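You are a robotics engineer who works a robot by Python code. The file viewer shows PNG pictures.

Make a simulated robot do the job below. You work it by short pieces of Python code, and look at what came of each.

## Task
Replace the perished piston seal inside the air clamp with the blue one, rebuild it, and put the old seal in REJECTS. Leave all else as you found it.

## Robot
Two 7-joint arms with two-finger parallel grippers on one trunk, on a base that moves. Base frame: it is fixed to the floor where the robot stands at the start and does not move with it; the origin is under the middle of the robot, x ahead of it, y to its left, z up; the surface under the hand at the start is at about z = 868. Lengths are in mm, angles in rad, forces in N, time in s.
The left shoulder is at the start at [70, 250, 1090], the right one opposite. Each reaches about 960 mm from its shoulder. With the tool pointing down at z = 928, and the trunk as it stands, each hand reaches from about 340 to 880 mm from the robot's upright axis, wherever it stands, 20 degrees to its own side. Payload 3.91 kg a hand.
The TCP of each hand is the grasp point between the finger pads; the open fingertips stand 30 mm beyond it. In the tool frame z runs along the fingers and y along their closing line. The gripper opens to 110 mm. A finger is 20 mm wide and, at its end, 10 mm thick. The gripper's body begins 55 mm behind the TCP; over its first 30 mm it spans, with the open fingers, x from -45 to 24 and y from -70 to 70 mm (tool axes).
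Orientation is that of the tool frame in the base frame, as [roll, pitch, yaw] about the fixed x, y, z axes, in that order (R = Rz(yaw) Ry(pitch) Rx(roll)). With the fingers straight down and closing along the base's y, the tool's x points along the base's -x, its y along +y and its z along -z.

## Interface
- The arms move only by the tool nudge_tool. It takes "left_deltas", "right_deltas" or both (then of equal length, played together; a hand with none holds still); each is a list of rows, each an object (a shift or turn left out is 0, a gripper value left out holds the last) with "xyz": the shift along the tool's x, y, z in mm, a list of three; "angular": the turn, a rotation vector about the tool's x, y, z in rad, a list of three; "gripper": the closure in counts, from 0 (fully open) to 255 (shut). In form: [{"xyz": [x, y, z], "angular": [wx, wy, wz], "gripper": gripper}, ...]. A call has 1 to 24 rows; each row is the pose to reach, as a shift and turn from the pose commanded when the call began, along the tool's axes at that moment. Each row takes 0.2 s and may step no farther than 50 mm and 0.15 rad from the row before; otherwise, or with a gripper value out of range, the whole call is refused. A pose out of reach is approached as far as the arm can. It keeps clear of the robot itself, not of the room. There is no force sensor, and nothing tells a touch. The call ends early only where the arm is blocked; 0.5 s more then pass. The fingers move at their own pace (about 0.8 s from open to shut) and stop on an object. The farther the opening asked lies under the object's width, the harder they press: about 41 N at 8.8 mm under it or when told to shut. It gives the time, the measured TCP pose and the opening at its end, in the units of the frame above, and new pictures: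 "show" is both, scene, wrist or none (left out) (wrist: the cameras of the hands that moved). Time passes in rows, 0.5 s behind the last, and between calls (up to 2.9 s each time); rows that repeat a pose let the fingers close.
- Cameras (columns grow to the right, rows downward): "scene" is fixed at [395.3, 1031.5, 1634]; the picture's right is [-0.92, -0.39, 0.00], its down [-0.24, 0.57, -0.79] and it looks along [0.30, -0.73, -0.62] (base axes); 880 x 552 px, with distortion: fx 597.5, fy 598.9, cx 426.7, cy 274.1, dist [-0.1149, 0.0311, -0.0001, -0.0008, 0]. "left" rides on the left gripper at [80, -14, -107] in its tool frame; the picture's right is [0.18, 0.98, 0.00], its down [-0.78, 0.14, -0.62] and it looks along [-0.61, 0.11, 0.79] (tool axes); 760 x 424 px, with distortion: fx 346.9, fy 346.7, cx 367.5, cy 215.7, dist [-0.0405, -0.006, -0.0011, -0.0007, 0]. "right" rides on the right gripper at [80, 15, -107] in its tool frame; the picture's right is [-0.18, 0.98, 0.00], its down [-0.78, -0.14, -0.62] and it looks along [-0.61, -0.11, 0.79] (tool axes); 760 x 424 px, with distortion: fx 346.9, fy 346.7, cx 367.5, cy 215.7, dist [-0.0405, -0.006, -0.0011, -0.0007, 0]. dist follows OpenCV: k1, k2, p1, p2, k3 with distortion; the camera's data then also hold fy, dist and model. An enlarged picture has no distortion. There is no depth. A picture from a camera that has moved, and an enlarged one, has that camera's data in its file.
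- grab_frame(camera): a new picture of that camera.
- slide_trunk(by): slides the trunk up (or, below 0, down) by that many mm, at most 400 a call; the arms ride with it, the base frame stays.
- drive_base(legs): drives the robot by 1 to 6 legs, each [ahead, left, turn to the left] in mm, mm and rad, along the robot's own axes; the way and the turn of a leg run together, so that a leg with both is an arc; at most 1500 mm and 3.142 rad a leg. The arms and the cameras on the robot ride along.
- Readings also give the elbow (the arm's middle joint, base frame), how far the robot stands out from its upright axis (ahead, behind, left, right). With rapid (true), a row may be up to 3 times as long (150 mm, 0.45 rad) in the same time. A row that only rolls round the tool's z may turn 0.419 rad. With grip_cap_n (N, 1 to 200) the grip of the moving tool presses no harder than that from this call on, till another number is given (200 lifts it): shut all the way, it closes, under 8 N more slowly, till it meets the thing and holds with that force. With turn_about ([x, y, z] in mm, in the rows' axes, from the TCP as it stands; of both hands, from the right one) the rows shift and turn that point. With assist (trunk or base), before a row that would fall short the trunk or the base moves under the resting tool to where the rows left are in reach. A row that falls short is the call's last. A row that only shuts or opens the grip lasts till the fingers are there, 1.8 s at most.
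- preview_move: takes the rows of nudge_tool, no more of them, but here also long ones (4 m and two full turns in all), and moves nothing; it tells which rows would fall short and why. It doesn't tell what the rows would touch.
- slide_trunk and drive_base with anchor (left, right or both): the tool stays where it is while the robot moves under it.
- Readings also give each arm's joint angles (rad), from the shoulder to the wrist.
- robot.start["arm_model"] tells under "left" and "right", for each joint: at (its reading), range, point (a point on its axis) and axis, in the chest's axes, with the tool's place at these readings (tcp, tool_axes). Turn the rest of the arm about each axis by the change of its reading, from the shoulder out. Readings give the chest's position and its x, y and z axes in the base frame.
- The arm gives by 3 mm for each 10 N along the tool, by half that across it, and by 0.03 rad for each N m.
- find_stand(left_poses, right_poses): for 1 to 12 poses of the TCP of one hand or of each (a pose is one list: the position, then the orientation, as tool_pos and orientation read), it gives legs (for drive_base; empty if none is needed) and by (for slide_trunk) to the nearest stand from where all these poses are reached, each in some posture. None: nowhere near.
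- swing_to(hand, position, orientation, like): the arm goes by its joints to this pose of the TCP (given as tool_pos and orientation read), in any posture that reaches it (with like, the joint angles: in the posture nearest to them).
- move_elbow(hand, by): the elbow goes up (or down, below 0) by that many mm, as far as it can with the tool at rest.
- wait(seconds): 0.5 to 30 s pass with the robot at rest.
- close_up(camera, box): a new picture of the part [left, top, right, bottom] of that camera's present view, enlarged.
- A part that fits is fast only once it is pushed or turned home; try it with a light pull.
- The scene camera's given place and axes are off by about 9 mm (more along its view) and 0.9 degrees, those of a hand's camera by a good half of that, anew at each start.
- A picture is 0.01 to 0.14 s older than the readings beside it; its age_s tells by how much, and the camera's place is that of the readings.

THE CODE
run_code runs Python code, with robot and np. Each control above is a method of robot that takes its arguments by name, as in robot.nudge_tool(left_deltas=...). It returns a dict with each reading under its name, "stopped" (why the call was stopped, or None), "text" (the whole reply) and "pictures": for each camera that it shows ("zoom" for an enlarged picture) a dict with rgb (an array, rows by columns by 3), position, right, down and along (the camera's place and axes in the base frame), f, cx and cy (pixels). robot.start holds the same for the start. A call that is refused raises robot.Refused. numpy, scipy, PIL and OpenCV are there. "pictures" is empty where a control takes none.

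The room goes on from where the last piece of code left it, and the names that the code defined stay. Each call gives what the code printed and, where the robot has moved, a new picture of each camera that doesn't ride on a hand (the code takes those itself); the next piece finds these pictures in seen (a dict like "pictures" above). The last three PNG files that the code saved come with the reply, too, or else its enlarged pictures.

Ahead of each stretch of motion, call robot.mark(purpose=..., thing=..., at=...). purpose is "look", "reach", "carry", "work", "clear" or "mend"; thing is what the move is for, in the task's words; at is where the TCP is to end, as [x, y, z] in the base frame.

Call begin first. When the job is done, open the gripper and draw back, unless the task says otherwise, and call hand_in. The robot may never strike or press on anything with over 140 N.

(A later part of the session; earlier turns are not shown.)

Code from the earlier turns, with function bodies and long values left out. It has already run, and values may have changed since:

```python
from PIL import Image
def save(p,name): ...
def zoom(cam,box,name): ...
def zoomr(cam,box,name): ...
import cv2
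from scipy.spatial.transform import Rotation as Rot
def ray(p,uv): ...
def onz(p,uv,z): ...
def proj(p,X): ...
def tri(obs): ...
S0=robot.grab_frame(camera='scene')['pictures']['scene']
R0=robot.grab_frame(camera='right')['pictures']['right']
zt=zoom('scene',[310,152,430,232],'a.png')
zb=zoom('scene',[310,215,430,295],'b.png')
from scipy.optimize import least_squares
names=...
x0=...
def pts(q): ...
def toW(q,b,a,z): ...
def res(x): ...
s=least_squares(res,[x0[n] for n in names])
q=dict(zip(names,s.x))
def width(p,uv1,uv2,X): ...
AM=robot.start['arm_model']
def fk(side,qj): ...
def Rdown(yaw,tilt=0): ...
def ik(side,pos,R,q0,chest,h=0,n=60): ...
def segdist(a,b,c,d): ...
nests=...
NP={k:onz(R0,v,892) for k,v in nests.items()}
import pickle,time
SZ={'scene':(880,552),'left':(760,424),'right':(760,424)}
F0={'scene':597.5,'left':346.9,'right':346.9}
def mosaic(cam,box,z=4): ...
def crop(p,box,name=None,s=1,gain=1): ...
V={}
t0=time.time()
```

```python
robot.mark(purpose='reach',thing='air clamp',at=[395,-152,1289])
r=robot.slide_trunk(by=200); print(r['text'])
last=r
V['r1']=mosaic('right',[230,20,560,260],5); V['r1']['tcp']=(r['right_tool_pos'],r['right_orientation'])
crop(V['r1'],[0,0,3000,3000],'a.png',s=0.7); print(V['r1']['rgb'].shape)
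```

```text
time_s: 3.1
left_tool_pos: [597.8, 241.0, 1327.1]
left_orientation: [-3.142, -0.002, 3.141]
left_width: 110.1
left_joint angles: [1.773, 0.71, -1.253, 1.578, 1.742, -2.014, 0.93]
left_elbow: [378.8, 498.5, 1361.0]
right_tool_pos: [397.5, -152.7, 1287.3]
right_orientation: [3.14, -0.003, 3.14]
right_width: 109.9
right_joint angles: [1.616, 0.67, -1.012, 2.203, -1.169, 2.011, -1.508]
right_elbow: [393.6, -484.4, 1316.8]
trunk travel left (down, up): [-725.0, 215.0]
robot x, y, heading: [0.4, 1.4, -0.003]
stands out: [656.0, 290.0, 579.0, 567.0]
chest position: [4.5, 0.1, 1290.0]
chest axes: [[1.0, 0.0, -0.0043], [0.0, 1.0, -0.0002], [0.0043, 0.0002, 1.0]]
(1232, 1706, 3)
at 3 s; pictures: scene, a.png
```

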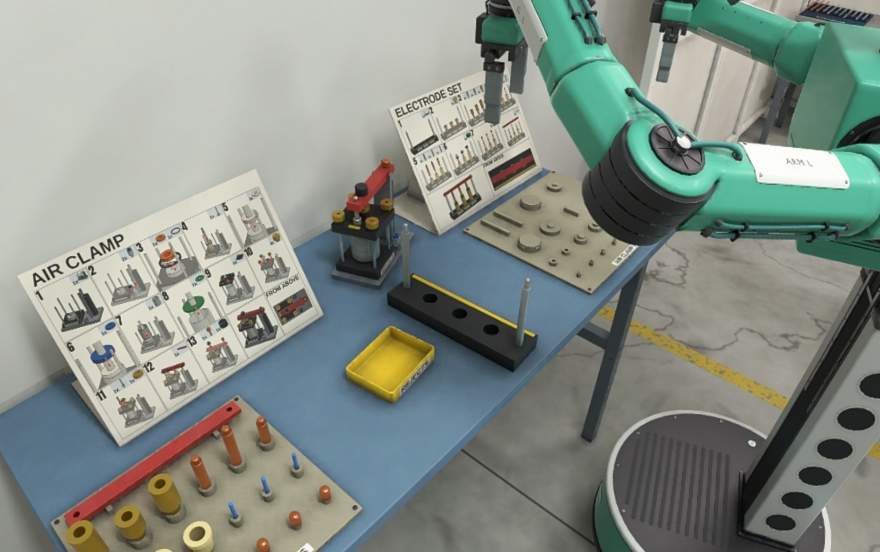

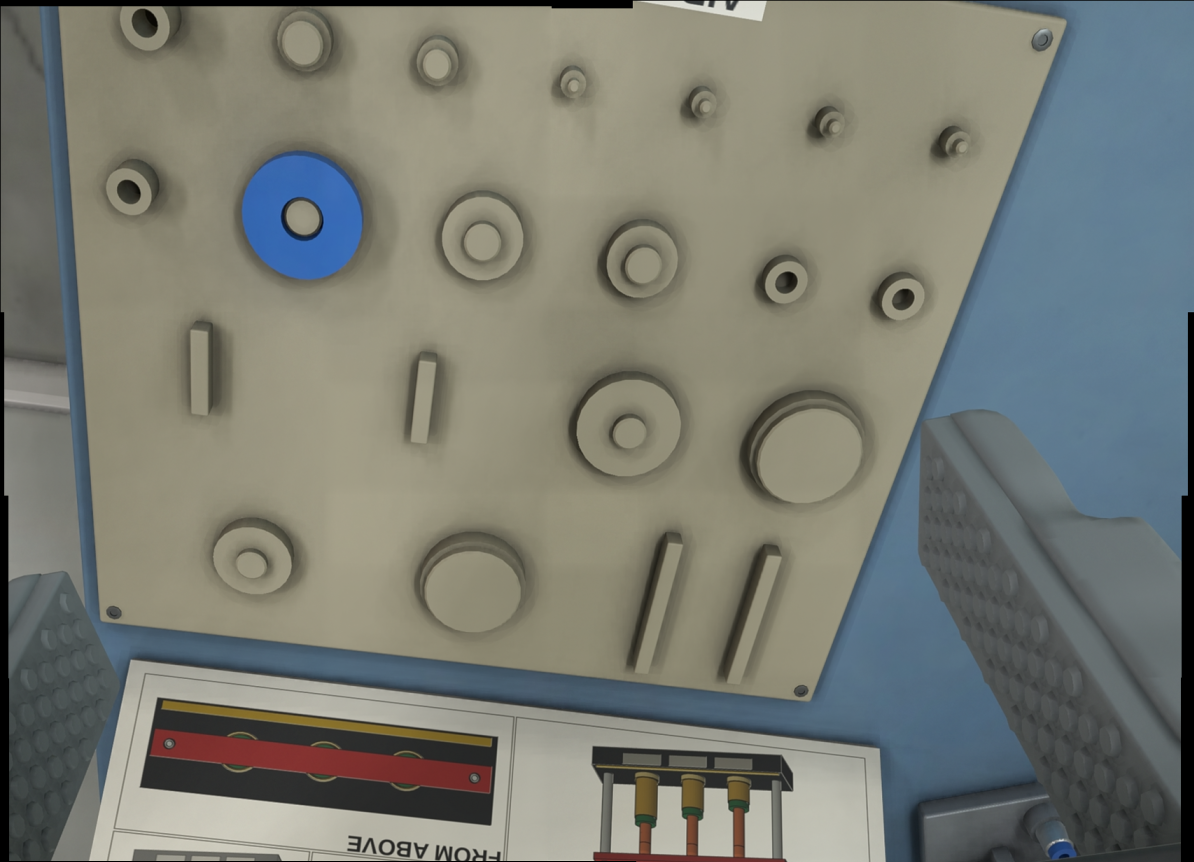

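```python
V['s1']=mosaic('scene',[455,160,670,300],6); crop(V['s1'],[0,0,3000,3000],'a.png')
V['r1b']=mosaic('right',[230,0,560,60],5); V['r1b']['tcp']=V['r1']['tcp']
robot.mark(purpose='reach',thing='air clamp',at=[597,287,1287])
r=robot.drive_base(legs=[[200,440,0]]); print(r['text']); last=r
p=robot.grab_frame(camera='right')['pictures']['right']; save(p,'b.png')
```

```text
time_s: 6.6
left_tool_pos: [800.8, 675.5, 1328.5]
left_orientation: [3.14, -0.002, 3.127]
left_width: 110.1
left_joint angles: [1.773, 0.71, -1.253, 1.578, 1.744, -2.014, 0.93]
left_elbow: [584.4, 933.2, 1358.5]
right_tool_pos: [592.5, 284.0, 1288.3]
right_orientation: [-3.14, -0.001, 3.128]
right_width: 109.9
right_joint angles: [1.616, 0.67, -1.012, 2.203, -1.168, 2.011, -1.508]
right_elbow: [586.8, -50.2, 1316.1]
trunk travel left (down, up): [-725.0, 215.0]
robot x, y, heading: [200.7, 440.0, -0.017]
stands out: [655.0, 290.0, 579.0, 568.0]
chest position: [203.5, 443.7, 1289.9]
chest axes: [[0.9999, -0.0141, -0.0038], [0.0141, 0.9999, -0.0001], [0.0038, 0.0001, 1.0]]
at 7 s; pictures: scene, a.png, b.png
```

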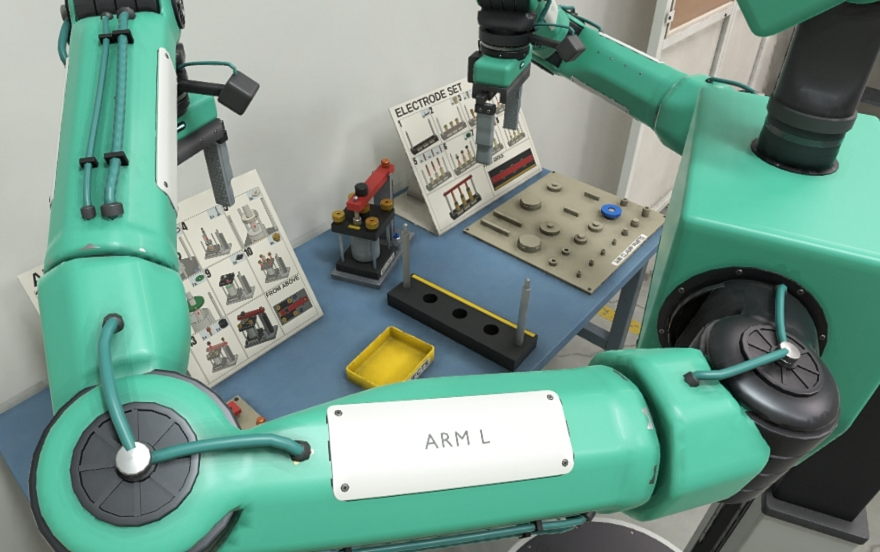

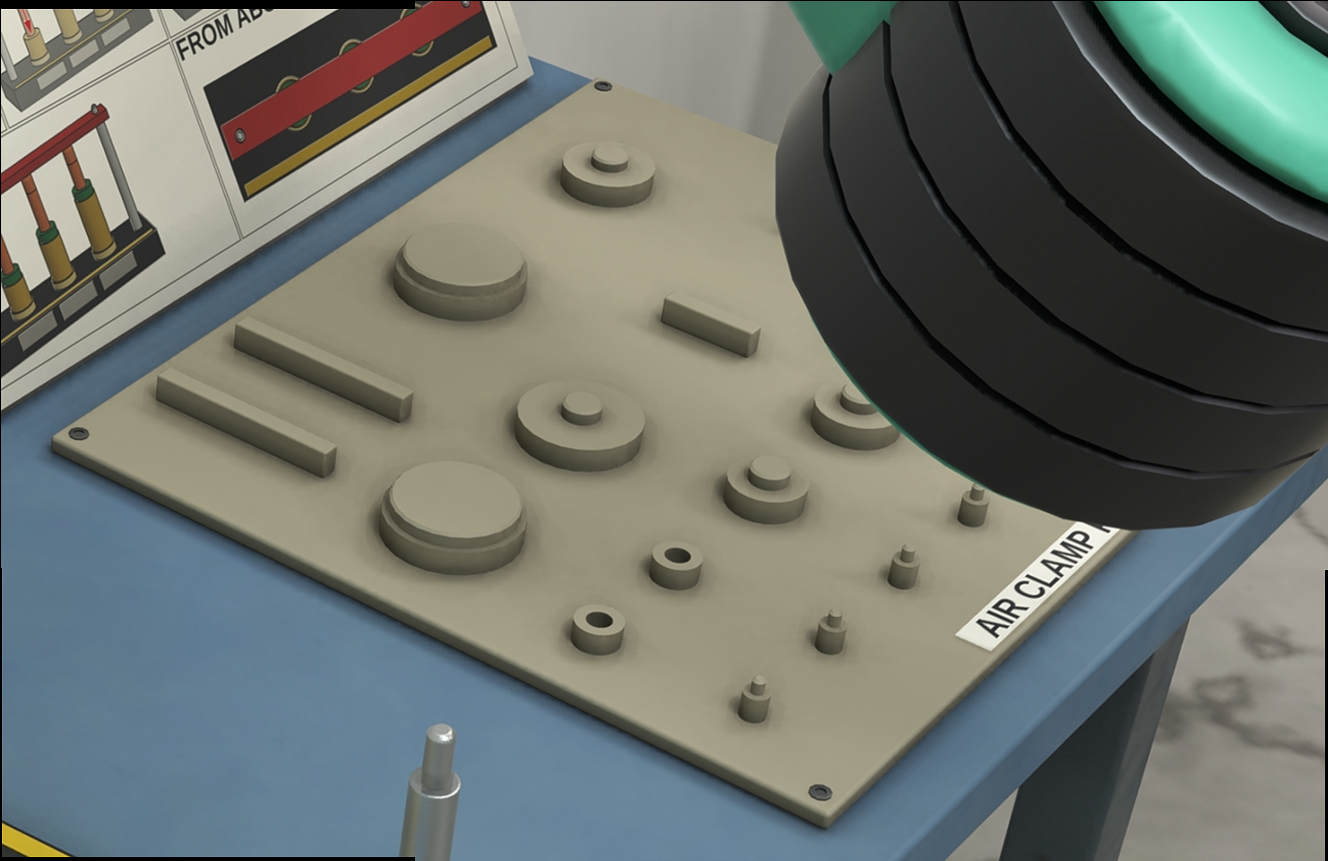

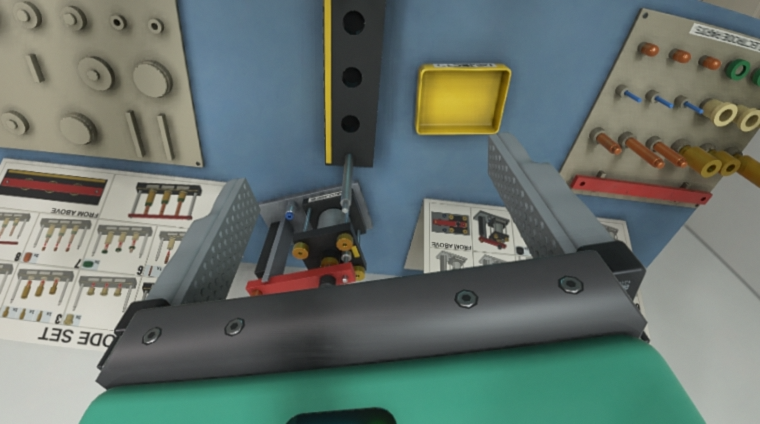

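```python
V['r2c']=mosaic('right',[240,150,385,305],6); V['r2c']['tcp']=(r['right_tool_pos'],r['right_orientation'])
V['r2p']=mosaic('right',[0,0,215,175],5); V['r2p']['tcp']=V['r2c']['tcp']
V['s2']=mosaic('scene',[455,160,675,300],6)
crop(V['r2c'],[0,0,3000,3000],'a.png');crop(V['r2p'],[0,0,3000,3000],'b.png');crop(V['s2'],[0,0,3000,3000],'c.png')
```

```text
at 7 s; pictures: a.png, b.png, c.png
```

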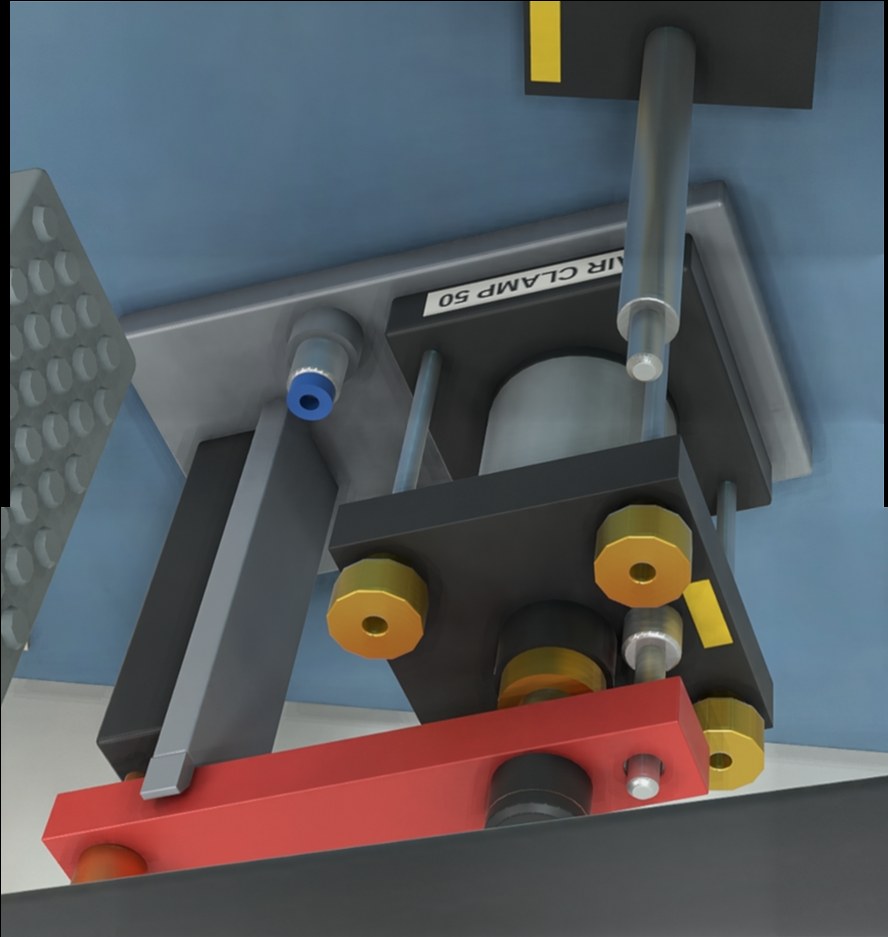

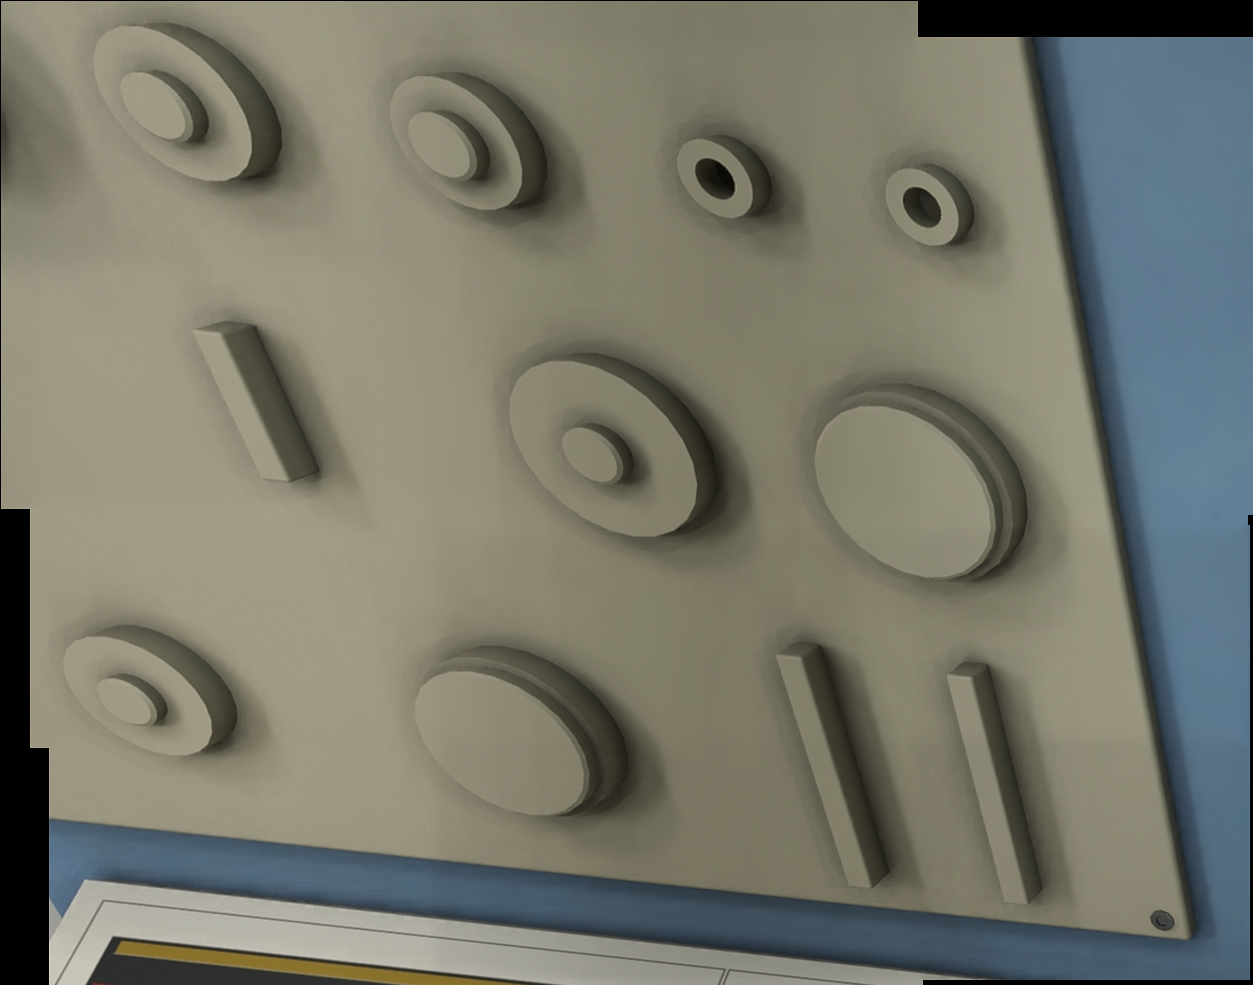

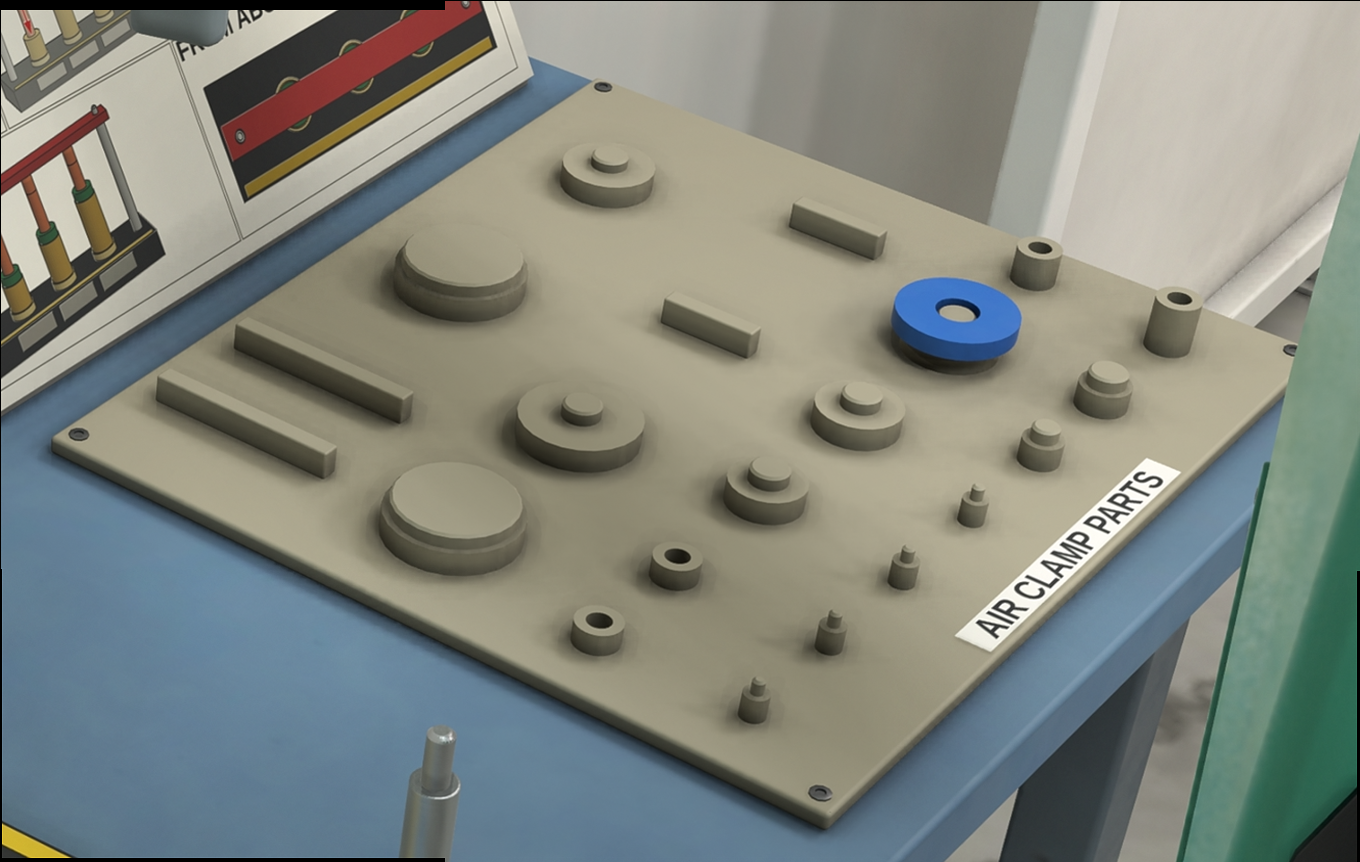

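```python
from scipy.sparse import lil_matrix
MOUNT=None
def Rpose(o): return Rot.from_euler('xyz',o).as_matrix()
def camR(p): 
    M=np.array([p['right'],p['down'],p['along']],float).T; U,_,Vt=np.linalg.svd(M); return U@Vt
# nominal mount from stored views
for k in('r0','r1','r2c'):
    p=V[k]; Rt=Rpose(p['tcp'][1]); print(k,Rt.T@(p['position']-np.array(p['tcp'][0])),np.round(Rot.from_matrix(Rt.T@camR(p)).as_rotvec(),4).tolist())
OBS=[]  # (poseid, pointname, normalized xy, sigma)
POSE={}
def addobs(pid,p,d,sig=1.2):
    if pid not in POSE: POSE[pid]=dict(pos=np.array(p['position'],float),R=camR(p),cam='scene' if pid=='S' else 'right')
    for n,uv in d.items(): OBS.append((pid,n,np.array([(uv[0]-p['cx'])/p['f'],(uv[1]-p['cy'])/p['f']]),sig/p['f']))
addobs('r0',crop(V['r0'],[700,0,1700,1200]),dict(screwA=(171,102),pinsock=(311,355),bushpeg=(594,385),knobpeg=(827,418),guidesock=(311,618),bluepeg=(605,657),whitepeg=(906,692),pistonpeg=(549,1139),LA1=(716,162),LA2=(713,236)))
addobs('r0',crop(V['r0'],[1550,100,2550,1200]),dict(LB1=(560,173),LB2=(539,241),n1=(214,353),n2=(439,386),n3=(657,418),n4=(870,449),orangepeg=(322,626),greenpeg=(291,865)))
addobs('r1',crop(V['r1'],[0,0,3000,3000],s=0.7),dict(pinsock=(145,23),bushpeg=(302,45),knobpeg=(436,65),n1=(573,86),n2=(704,106),n3=(834,127),n4=(961,147),screwB=(1042,39),guidesock=(129,191),bluepeg=(302,217),whitepeg=(482,242),orangepeg=(642,266),fit1=(786,282),fit2=(903,299),greenpeg=(629,433),oring=(810,455),pistonpeg=(251,565),barrelpeg=(473,591),screwD=(113,612),screwC=(801,691)))
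addobs('r2',V['r2p'],dict(whitepeg=(156,106),orangepeg=(442,145),fit1=(715,178),fit2=(922,207),greenpeg=(592,455),oring=(905,491),pistonpeg=(127,700),barrelpeg=(500,742),screwC=(1162,920)),1.5)
addobs('S',V['s2'],dict(screwD=(603,87),screwC=(79,434),screwB=(820,792),pistonpeg=(610,153),barrelpeg=(464,252),greenpeg=(582,402),oring=(457,497),whitepeg=(862,392),orangepeg=(770,467),fit1=(677,555),fit2=(599,620),n1=(979,487),n2=(908,548),n3=(835,613),n4=(758,680),knobpeg=(1046,427),bushpeg=(1109,370),pinsock=(1179,298),guidesock=(1039,247),bluepeg=(957,313),LA1=(1180,472),LA2=(1147,459),LB1=(990,651),LB2=(955,636)))
addobs('r2',V['r2c'],dict(nutA=(642,572),nutB=(374,625),nutC=(720,761),guide=(643,787),fitting=(309,402),post1=(644,368),Y1=(683,586),Y2=(708,580),Y3=(732,643),Y4=(704,648),hA=(679,478),hB=(330,548),armA=(680,717),armC=(708,793),armA0=(681,678),armB=(43,839),armB0=(57,795),LC1=(424,316),LC2=(429,291)),1.5)
addobs('S',zt,dict(nutA=(455,470),nutB=(555,343),nutC=(225,421),guide=(343,310),Y1=(378,515),Y2=(367,529),Y3=(291,514),Y4=(305,500),armA=(371,364),armC=(281,346),armA0=(373,413),armB=(607,90),armB0=(607,133),post1=(682,495),hB=(610,390)),1.5)
addobs('S',zb,dict(fitting=(621,134),hA=(480,127),LC1=(606,255),LC2=(606,283)),1.5)
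p=V['r0']; Rt=Rpose(p['tcp'][1]); M_R=Rt.T@camR(p); M_t=Rt.T@(p['position']-np.array(p['tcp'][0]))
TOBS=[]  # tool-frame constraints: (tool point, normalized xy, sigma)
def BA(verbose=True,sp=0.8,sr=0.002):
    global PT,HE,PC
    pids=list(POSE); cnt={}
    for o in OBS: cnt.setdefault(o[1],set()).add(o[0])
    pn=[n for n in cnt if len(cnt[n])>1]; ob=[o for o in OBS if o[1] in pn]
    X0=[]
    for n in pn:
        A=np.zeros((3,3));b=np.zeros(3)
        for o in ob:
            if o[1]==n:
                d=POSE[o[0]]['R']@np.r_[o[2],1]; d/=np.linalg.norm(d); M=np.eye(3)-np.outer(d,d); A+=M;b+=M@POSE[o[0]]['pos']
        X0.append(np.linalg.solve(A,b))
    ip=np.array([pids.index(o[0]) for o in ob]); ix=np.array([pn.index(o[1]) for o in ob]); xy=np.array([o[2] for o in ob]); sg=np.array([o[3] for o in ob])
    def cams(x):
        he=x[:6]; Rs=[];ts=[]
        for i,k in enumerate(pids):
            d=x[6+6*i:12+6*i]; P=POSE[k]
            if P['cam']=='scene': Rs.append(P['R']@Rot.from_rotvec(d[3:]).as_matrix()); ts.append(P['pos']+d[:3])
            else:
                Rt=P['R']@M_R.T; tt=P['pos']-Rt@M_t+d[:3]; Rt=Rot.from_rotvec(d[3:]).as_matrix()@Rt
                Rs.append(Rt@M_R@Rot.from_rotvec(he[3:]).as_matrix()); ts.append(tt+Rt@(M_t+he[:3]))
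        return np.array(Rs),np.array(ts)
    n0=6+6*len(pids)
    def res(x):
        Rs,ts=cams(x); X=x[n0:].reshape(-1,3)
        c=np.einsum('nji,nj->ni',Rs[ip],X[ix]-ts[ip]); r=[((c[:,:2]/c[:,2:]-xy)/sg[:,None]).ravel(),x[:3]/4,x[3:6]/0.008]
        for i,k in enumerate(pids):
            d=x[6+6*i:12+6*i]; r+= [d[:3]/9,d[3:]/0.015] if POSE[k]['cam']=='scene' else [d[:3]/sp,d[3:]/sr]
        Rm=M_R@Rot.from_rotvec(x[3:6]).as_matrix()
        for Xt,u,s_ in TOBS:
            c=Rm.T@(np.array(Xt)-M_t-x[:3]); r.append((c[:2]/c[2]-u)/s_)
        return np.concatenate(r)
    x0=np.r_[np.zeros(n0),np.ravel(X0)]; sc=np.r_[np.tile([1,1,1,.002,.002,.002],n0//6),np.ones(3*len(pn))]
    s=least_squares(res,x0,x_scale=sc,loss='soft_l1',f_scale=2)
    PT=dict(zip(pn,s.x[n0:].reshape(-1,3))); HE=s.x[:6]; Rs,ts=cams(s.x); PC={k:(Rs[i],ts[i]) for i,k in enumerate(pids)}
    C=np.linalg.inv(s.jac.T@s.jac); sd=np.sqrt(np.diag(C))
    if verbose:
        e=s.fun[:2*len(ob)].reshape(-1,2); print('rms',e.std(),'worst',[(ob[i][0],ob[i][1],round(float(np.linalg.norm(e[i])),1)) for i in np.argsort(-np.linalg.norm(e,axis=1))[:5]])
        print('HE',np.round(HE[:3],2).tolist(),np.round(HE[3:]*1e3,1).tolist(),'sd',np.round(sd[:3],2).tolist(),np.round(sd[3:6]*1e3,1).tolist())
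        for i,k in enumerate(pids): d=s.x[6+6*i:12+6*i]; print(k,d[:3],d[3:]*1e3)
    return s
s=BA()
for k,v in PT.items(): print(k,v)
```

```text
r0 [  81.1   13.5 -107.3] [-0.4814, -0.5812, 1.6745]
r1 [  81.7   15.6 -108.3] [-0.4821, -0.5803, 1.6776]
r2c [  79.6   13.5 -108.1] [-0.4814, -0.5778, 1.6801]
rms 0.386741798038419 worst [('S', 'armA', 1.4), ('r2', 'armA', 1.4), ('S', 'LA2', 1.2), ('S', 'guide', 1.1), ('S', 'oring', 1.0)]
HE [-1.25, -0.38, 0.21] [1.2, -4.6, 13.7] sd [3.79, 3.69, 3.7] [4.8, 3.1, 2.9]
r0 [0.2 0.3 0. ] [ 1.6 -0.9 -1.3]
r1 [-0.1 -0.3  0.2] [-0.9  0.8  0.1]
r2 [-0.1  0.  -0.3] [-0.4  0.2  0.4]
S [-6.6  1.8  1. ] [-5.2 -1.6  0.2]
pinsock [ 367.2 -277.8  887.6]
bushpeg [ 385.8 -223.6  881.7]
knobpeg [ 402.5 -175.9  880.8]
guidesock [ 423.5 -308.1  880.8]
bluepeg [ 446.2 -241.8  882.5]
whitepeg [ 470.3 -172.   881.7]
pistonpeg [ 600.4 -314.1  881.6]
LA1 [ 352.  -188.1  865.9]
LA2 [ 365.  -192.7  865.8]
LB1 [401.1 -46.5 866.8]
LB2 [414.2 -50.9 866.8]
n1 [ 419.8 -125.7  881.2]
n2 [437.  -76.7 881.2]
n3 [454.2 -27.6 881.2]
n4 [471.2  21.5 881.6]
orangepeg [ 492.6 -107.9  881.8]
greenpeg [ 566.8 -123.   882.3]
screwB [441.6  55.2 867.4]
fit1 [513.5 -48.2 876.1]
fit2 [530.6   0.8 876.1]
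oring [593.8 -42.2 883.1]
barrelpeg [ 635.6 -210.   883.5]
screwD [ 621.5 -398.6  866.5]
screwC [742.3 -49.7 868.3]
nutA [ 855.1  192.3 1010. ]
nutB [ 858.5  120.6 1010.2]
nutC [ 926.4  196.1 1010.8]
guide [ 890.5  185.6 1049.6]
fitting [857.6  84.7 908.9]
post1 [ 774.5  214.5 1035.7]
Y1 [878.7 196.6 991.4]
Y2 [878.6 203.4 990.7]
Y3 [902.6 204.4 990.5]
Y4 [902.4 196.7 990.8]
hA [842.2 204.3 991.3]
hB [846.9 109.4 990.5]
armA [ 875.4  198.4 1042.7]
armC [ 903.6  198.8 1042.4]
armA0 [ 877.   197.7 1026.8]
armB [ 884.1   28.  1042.7]
armB0 [ 885.2   26.8 1026.9]
LC1 [846.7 121.2 890. ]
LC2 [846.3 121.4 878.9]
at 7 s; pictures: none, as the robot has not moved
```

```python
from PIL import ImageDraw
def toolcam(p):
    Rm=M_R@Rot.from_rotvec(HE[3:]).as_matrix(); q=dict(p); q.update(position=M_t+HE[:3],right=Rm[:,0],down=Rm[:,1],along=Rm[:,2]); return q
def withpose(p,R,t):
    q=dict(p); q.update(position=t,right=R[:,0],down=R[:,1],along=R[:,2]); return q
def draw(p,curves,name,gain=1,cols=None,pts=None):
    im=Image.fromarray((255*(np.asarray(p['rgb'])/255.)**(1/gain)).astype(np.uint8)); d=ImageDraw.Draw(im)
    for i,c in enumerate(curves):
        uv=np.atleast_2d(proj(p,c)); col=(cols[i] if cols else (255,0,255))
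        if len(uv)>1: d.line([tuple(u) for u in uv],fill=col,width=1)
        else: u=uv[0]; d.line([(u[0]-5,u[1]),(u[0]+5,u[1])],fill=col); d.line([(u[0],u[1]-5),(u[0],u[1]+5)],fill=col)
    im.save(name)
fl=mosaic('right',[160,165,287,305],6); fr=mosaic('right',[475,120,602,265],6)
for p,sg,n in((fl,-1,'a.png'),(fr,1,'b.png')):
    draw(toolcam(p),[[(10,55*sg,-30),(10,55*sg,30),(-10,55*sg,30),(-10,55*sg,-30)]],n,gain=1.4)
print(M_t)
```

```text
[  81.1   13.5 -107.3]
at 7 s; pictures: a.png, b.png
```

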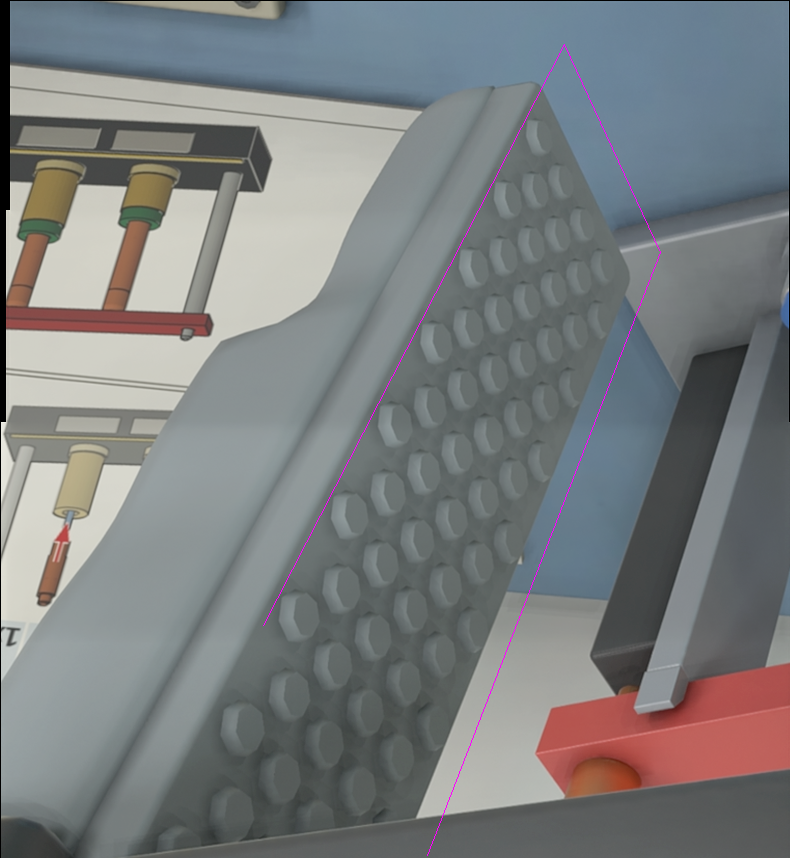

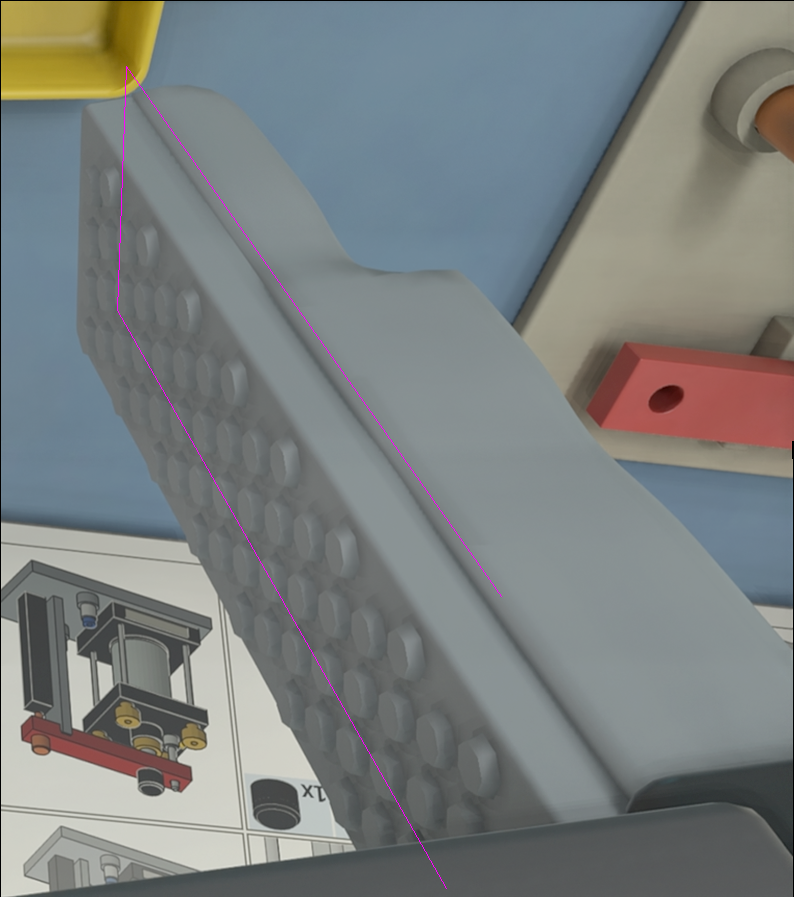

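```python
def nxy(p,uv): return np.array([(uv[0]-p['cx'])/p['f'],(uv[1]-p['cy'])/p['f']])
TOBS[:]=[((10,-55.3,30),nxy(fl,(540,80)),5/2081),((-10,-55.3,30),nxy(fl,(631,276)),5/2081),((10,55.3,30),nxy(fr,(83,105)),5/2081),((-10,55.3,30),nxy(fr,(77,340)),5/2081)]
s=BA(); print(s.fun[-8:])
for k in('nutA','nutB','nutC','guide','hA','armA','armB','LA1','n1','n4','pinsock'): print(k,PT[k])
for p,sg,n in((fl,-1,'a.png'),(fr,1,'b.png')):
    draw(toolcam(p),[[(10,55.3*sg,-50),(10,55.3*sg,30),(-10,55.3*sg,30),(-10,55.3*sg,-50)]],n,gain=1.4)
print(robot.preview_move(right_deltas=[dict(xyz=[-300,-230,150],angular=[0,0,1.5])])['text'])
```

```text
rms 0.3865717307774999 worst [('S', 'armA', 1.4), ('r2', 'armA', 1.4), ('S', 'LA2', 1.2), ('S', 'guide', 1.1), ('S', 'oring', 1.0)]
HE [1.24, 2.65, -0.32] [1.6, -4.2, 13.7] sd [0.68, 0.61, 0.65] [4.6, 3.0, 2.3]
r0 [0.2 0.3 0. ] [ 1.7 -0.9 -1.3]
r1 [-0.  -0.3  0.2] [-0.9  0.7  0.1]
r2 [-0.1 -0.  -0.2] [-0.5  0.3  0.4]
S [-9.   4.6  1.8] [-5.6 -1.5 -0.1]
[-0.5 -0.7  0.7  0.7 -0.  -0.3 -0.   0.3]
nutA [ 852.4  195.5 1010.4]
nutB [ 855.8  123.9 1010.7]
nutC [ 923.7  199.3 1011.2]
guide [ 887.8  188.8 1050. ]
hA [839.5 207.5 991.8]
armA [ 872.7  201.6 1043.2]
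armB [ 881.4   31.3 1043.1]
LA1 [ 349.4 -184.9  866.5]
n1 [ 417.2 -122.5  881.7]
n4 [468.6  24.7 882.2]
pinsock [ 364.6 -274.6  888.1]
every row is in reach
at 7 s; pictures: scene, a.png, b.png
```

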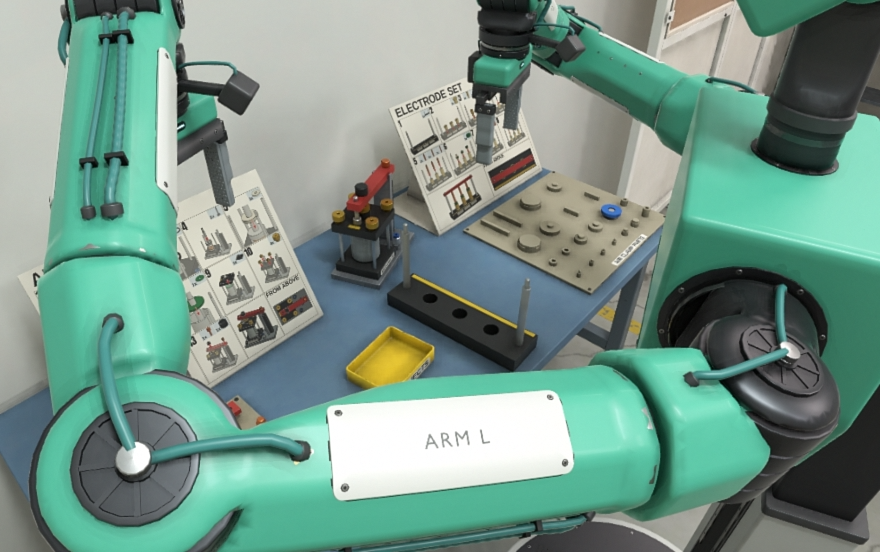

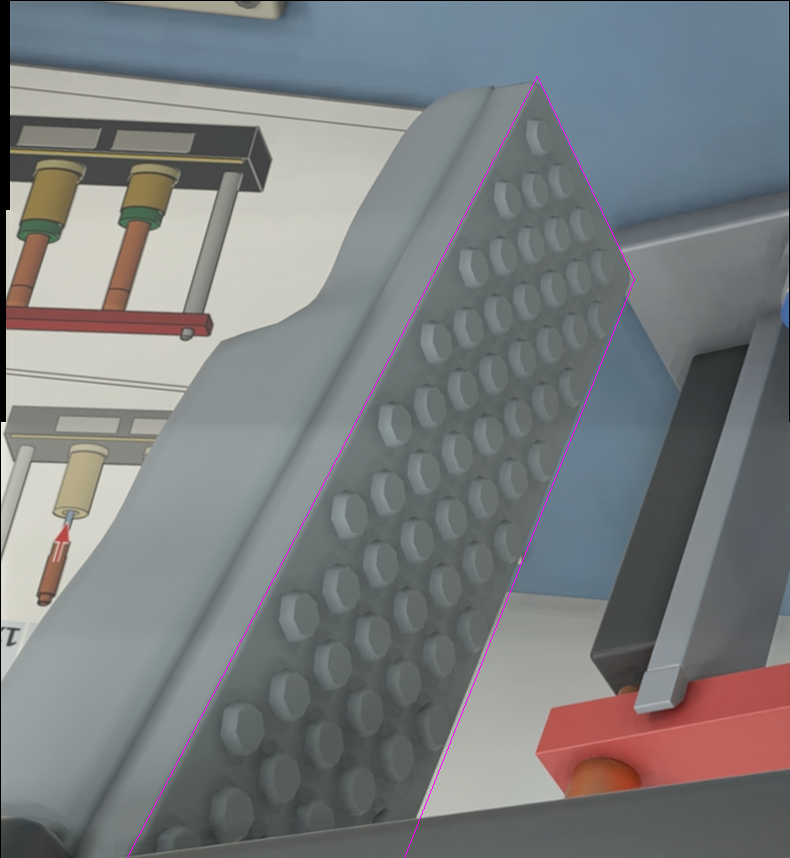

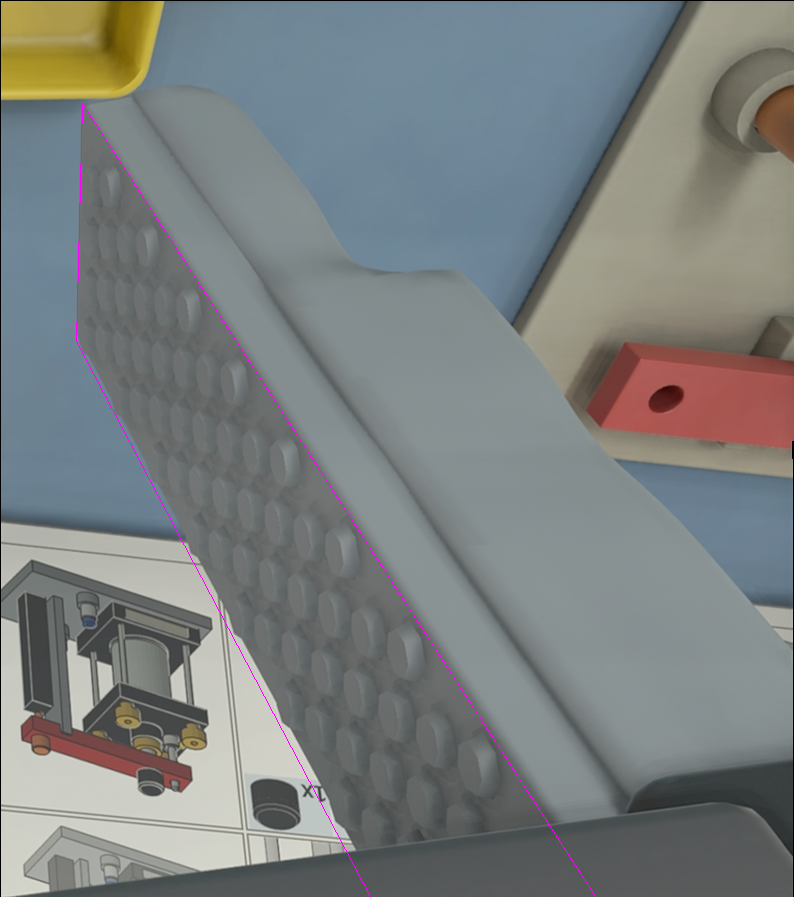

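```python
from scipy.spatial.transform import Slerp
def G(w): return int(np.clip(round(255*(1-w/110.)),0,255))
CMD=dict(p=np.array([592.2,284.6,1288.3]),R=Rdown(np.pi-0.0135))
LOG=[]
def plan(wps,acc=450.):
    P=[CMD['p']]+[np.array(w.get('p'),float) for w in wps]; Rs=[CMD['R']]
    for w in wps: Rs.append(w.get('R',Rs[-1]))
    n=len(wps); sl=Slerp(np.arange(n+1),Rot.from_matrix(Rs))
    L=[np.linalg.norm(P[i+1]-P[i]) for i in range(n)]
    u=np.linspace(0,n,n*400+1)
    X=np.stack([np.interp(u,np.arange(n+1),np.array(P)[:,k]) for k in range(3)],1)
    for i in range(1,n):
        r=wps[i-1].get('r',0)
        if r>0 and L[i-1]>1e-6 and L[i]>1e-6:
            a=min(r/L[i-1],0.5 if i>1 else 0.9); b=min(r/L[i],0.5 if i<n-1 else 0.9)
            A=P[i]+(P[i-1]-P[i])*a; B=P[i]+(P[i+1]-P[i])*b
            m=(u>=i-a)&(u<=i+b); t=np.where(u[m]<i,0.5*(u[m]-(i-a))/a,0.5+0.5*(u[m]-i)/b)[:,None]
            X[m]=(1-t)**2*A+2*t*(1-t)*P[i]+t**2*B
    Q=sl(u); dth=(Q[:-1].inv()*Q[1:]).magnitude(); dx=np.linalg.norm(np.diff(X,axis=0),axis=1)
    seg=np.minimum(((u[:-1]+u[1:])/2).astype(int),n-1)
    vm=np.array([w.get('v',235.) for w in wps])[seg]; wm=np.array([w.get('w',0.70) for w in wps])[seg]
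    ds=np.maximum(np.maximum(dx,dth*150),1e-6); vl=ds/np.maximum(np.maximum(dx/vm,dth/wm),1e-9)
    v=np.r_[0,np.minimum(vl[:-1],vl[1:]),0]
    for i in range(1,len(v)): v[i]=min(v[i],np.sqrt(v[i-1]**2+2*acc*ds[i-1]))
    for i in range(len(v)-2,-1,-1): v[i]=min(v[i],np.sqrt(v[i+1]**2+2*acc*ds[i]))
    T=np.r_[0,np.cumsum(2*ds/np.maximum(v[:-1]+v[1:],1e-6))]
    N=max(1,int(np.ceil(T[-1]/0.2))); uu=np.interp(np.arange(1,N+1)*T[-1]/N,T,u); uu[-1]=n
    out=[]
    for x in uu:
        i=min(int(np.ceil(x-1e-9))-1,n-1); g=None
        for w in wps[:i+1]: g=w.get('g',g)
        out.append((np.array([np.interp(x,u,X[:,k]) for k in range(3)]),sl(x).as_matrix(),g))
    return out
def torows(poses):
    rows=[]
    for p,R,g in poses:
        row=dict(xyz=(CMD['R'].T@(p-CMD['p'])).tolist(),angular=Rot.from_matrix(CMD['R'].T@R).as_rotvec().tolist())
        if g is not None: row['gripper']=int(g)
        rows.append(row)
    return rows
def send(poses,**kw):
    global last
    for i in range(0,len(poses),24):
        ch=poses[i:i+24]
        r=robot.nudge_tool(right_deltas=torows(ch),**kw); last=r
        CMD['p'],CMD['R']=ch[-1][0].copy(),ch[-1][1].copy()
        e=np.array(r['right_tool_pos'])-CMD['p']; er=Rot.from_matrix(Rpose(r['right_orientation'])@CMD['R'].T).as_rotvec()*1e3
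        LOG.append(dict(p=CMD['p'].copy(),R=CMD['R'].copy(),r={k:v for k,v in r.items() if k not in('pictures',)}))
        print(f"[{len(ch)} rows] t={r['time_s']} cmd={CMD['p']} err={e} rot={er} w={r['right_width']} q={np.round(r['right_joint angles'],2).tolist()} chestz={r['chest position'][2]}")
        if r['stopped'] or 'short' in r['text'] or 'block' in r['text']:
            print('STOPPED',r['stopped'],r['text']); raise RuntimeError('stopped')
    return r
def go(wps,tail=None,**kw):
    ps=plan(wps)
    if tail is not None: ps.append((ps[-1][0],ps[-1][1],tail))
    return send(ps,**kw)
def grip(g,**kw): return send([(CMD['p'],CMD['R'],g)],**kw)
TH=0.05; C0=np.array([889.7,161.6]); YC=np.pi/2+TH
def cl(b,a,z): return np.array([C0[0]+np.cos(TH)*b-np.sin(TH)*a,C0[1]+np.sin(TH)*b+np.cos(TH)*a,z])
wps=[dict(p=cl(0,0,1190),R=Rdown(YC),g=G(52),r=60),dict(p=cl(0,0,1125))]
ps=plan(wps); print(len(ps)); print(robot.preview_move(right_deltas=torows(ps))['text'])
robot.mark(purpose='reach',thing='black knob of the air clamp',at=cl(0,0,1125).tolist())
r=go(wps,show='wrist'); save(r['pictures']['right'],'a.png'); print(r['text'])
```

```text
15
every row is in reach
[15 rows] t=10.7 cmd=[ 889.7  161.6 1125. ] err=[-1.9 -2.4  1.7] rot=[ 2.  -0.5  0.2] w=51.6 q=[1.64, 0.7, -1.61, 1.38, -1.52, 1.58, -0.95] chestz=1289.5
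time_s: 10.7
left_tool_pos: [801.0, 675.1, 1328.6]
left_orientation: [3.14, -0.002, 3.127]
left_width: 110.1
left_joint angles: [1.775, 0.712, -1.253, 1.58, 1.744, -2.014, 0.932]
left_elbow: [582.3, 932.3, 1361.7]
right_tool_pos: [887.8, 159.2, 1126.7]
right_orientation: [3.141, -0.002, 1.621]
right_width: 51.6
right_joint angles: [1.641, 0.698, -1.607, 1.384, -1.522, 1.585, -0.951]
right_elbow: [579.2, -55.6, 1309.5]
right joints allow a turn about the tool's z of: [4.014, -1.92]
trunk travel left (down, up): [-725.0, 215.0]
robot x, y, heading: [200.7, 439.9, -0.017]
stands out: [751.0, 290.0, 579.0, 566.0]
chest position: [204.4, 442.4, 1289.5]
chest axes: [[0.9999, -0.0142, -0.0044], [0.0142, 0.9999, 0.0], [0.0044, -0.0001, 1.0]]
at 11 s; pictures: scene, a.png
```

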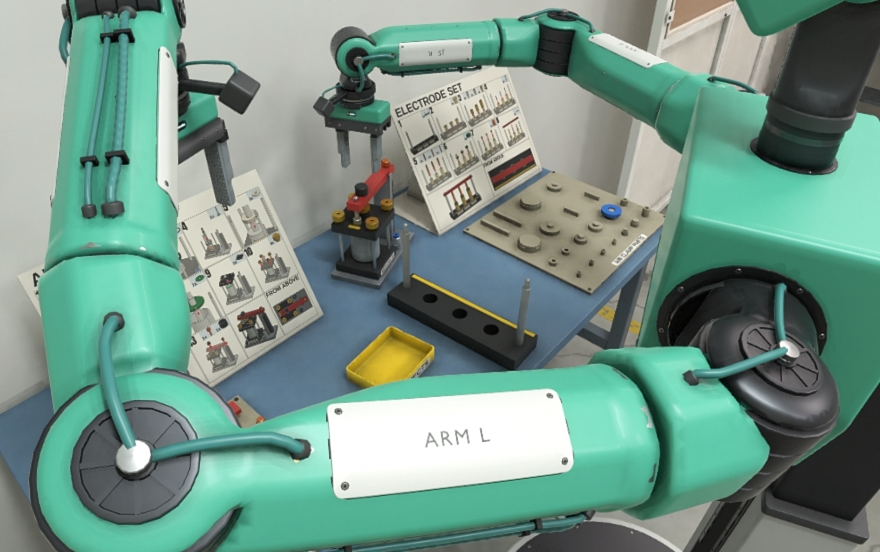

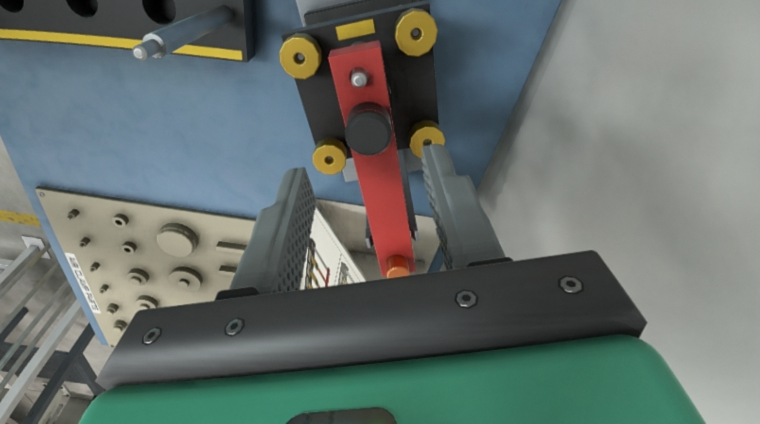

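```python
V['r3']=mosaic('right',[270,0,450,185],5); V['r3p']=mosaic('right',[25,175,245,310],5); V['r3e']=mosaic('right',[110,20,200,80],5)
crop(V['r3'],[0,0,3000,3000],'a.png',gain=1.3);crop(V['r3p'],[0,0,3000,3000],'b.png');crop(V['r3e'],[0,0,3000,3000],'c.png')
p=V['r3']; Rt=Rpose(last['right_orientation']); print(Rt.T@(p['position']-np.array(last['right_tool_pos'])), p['position']-CMD['R']@np.array([80.4,14.6,-107.4])-CMD['p'])
```

```text
[  80.4   15.5 -107.2] [-1.1 -2.5  1.7]
at 11 s; pictures: a.png, b.png, c.png
```

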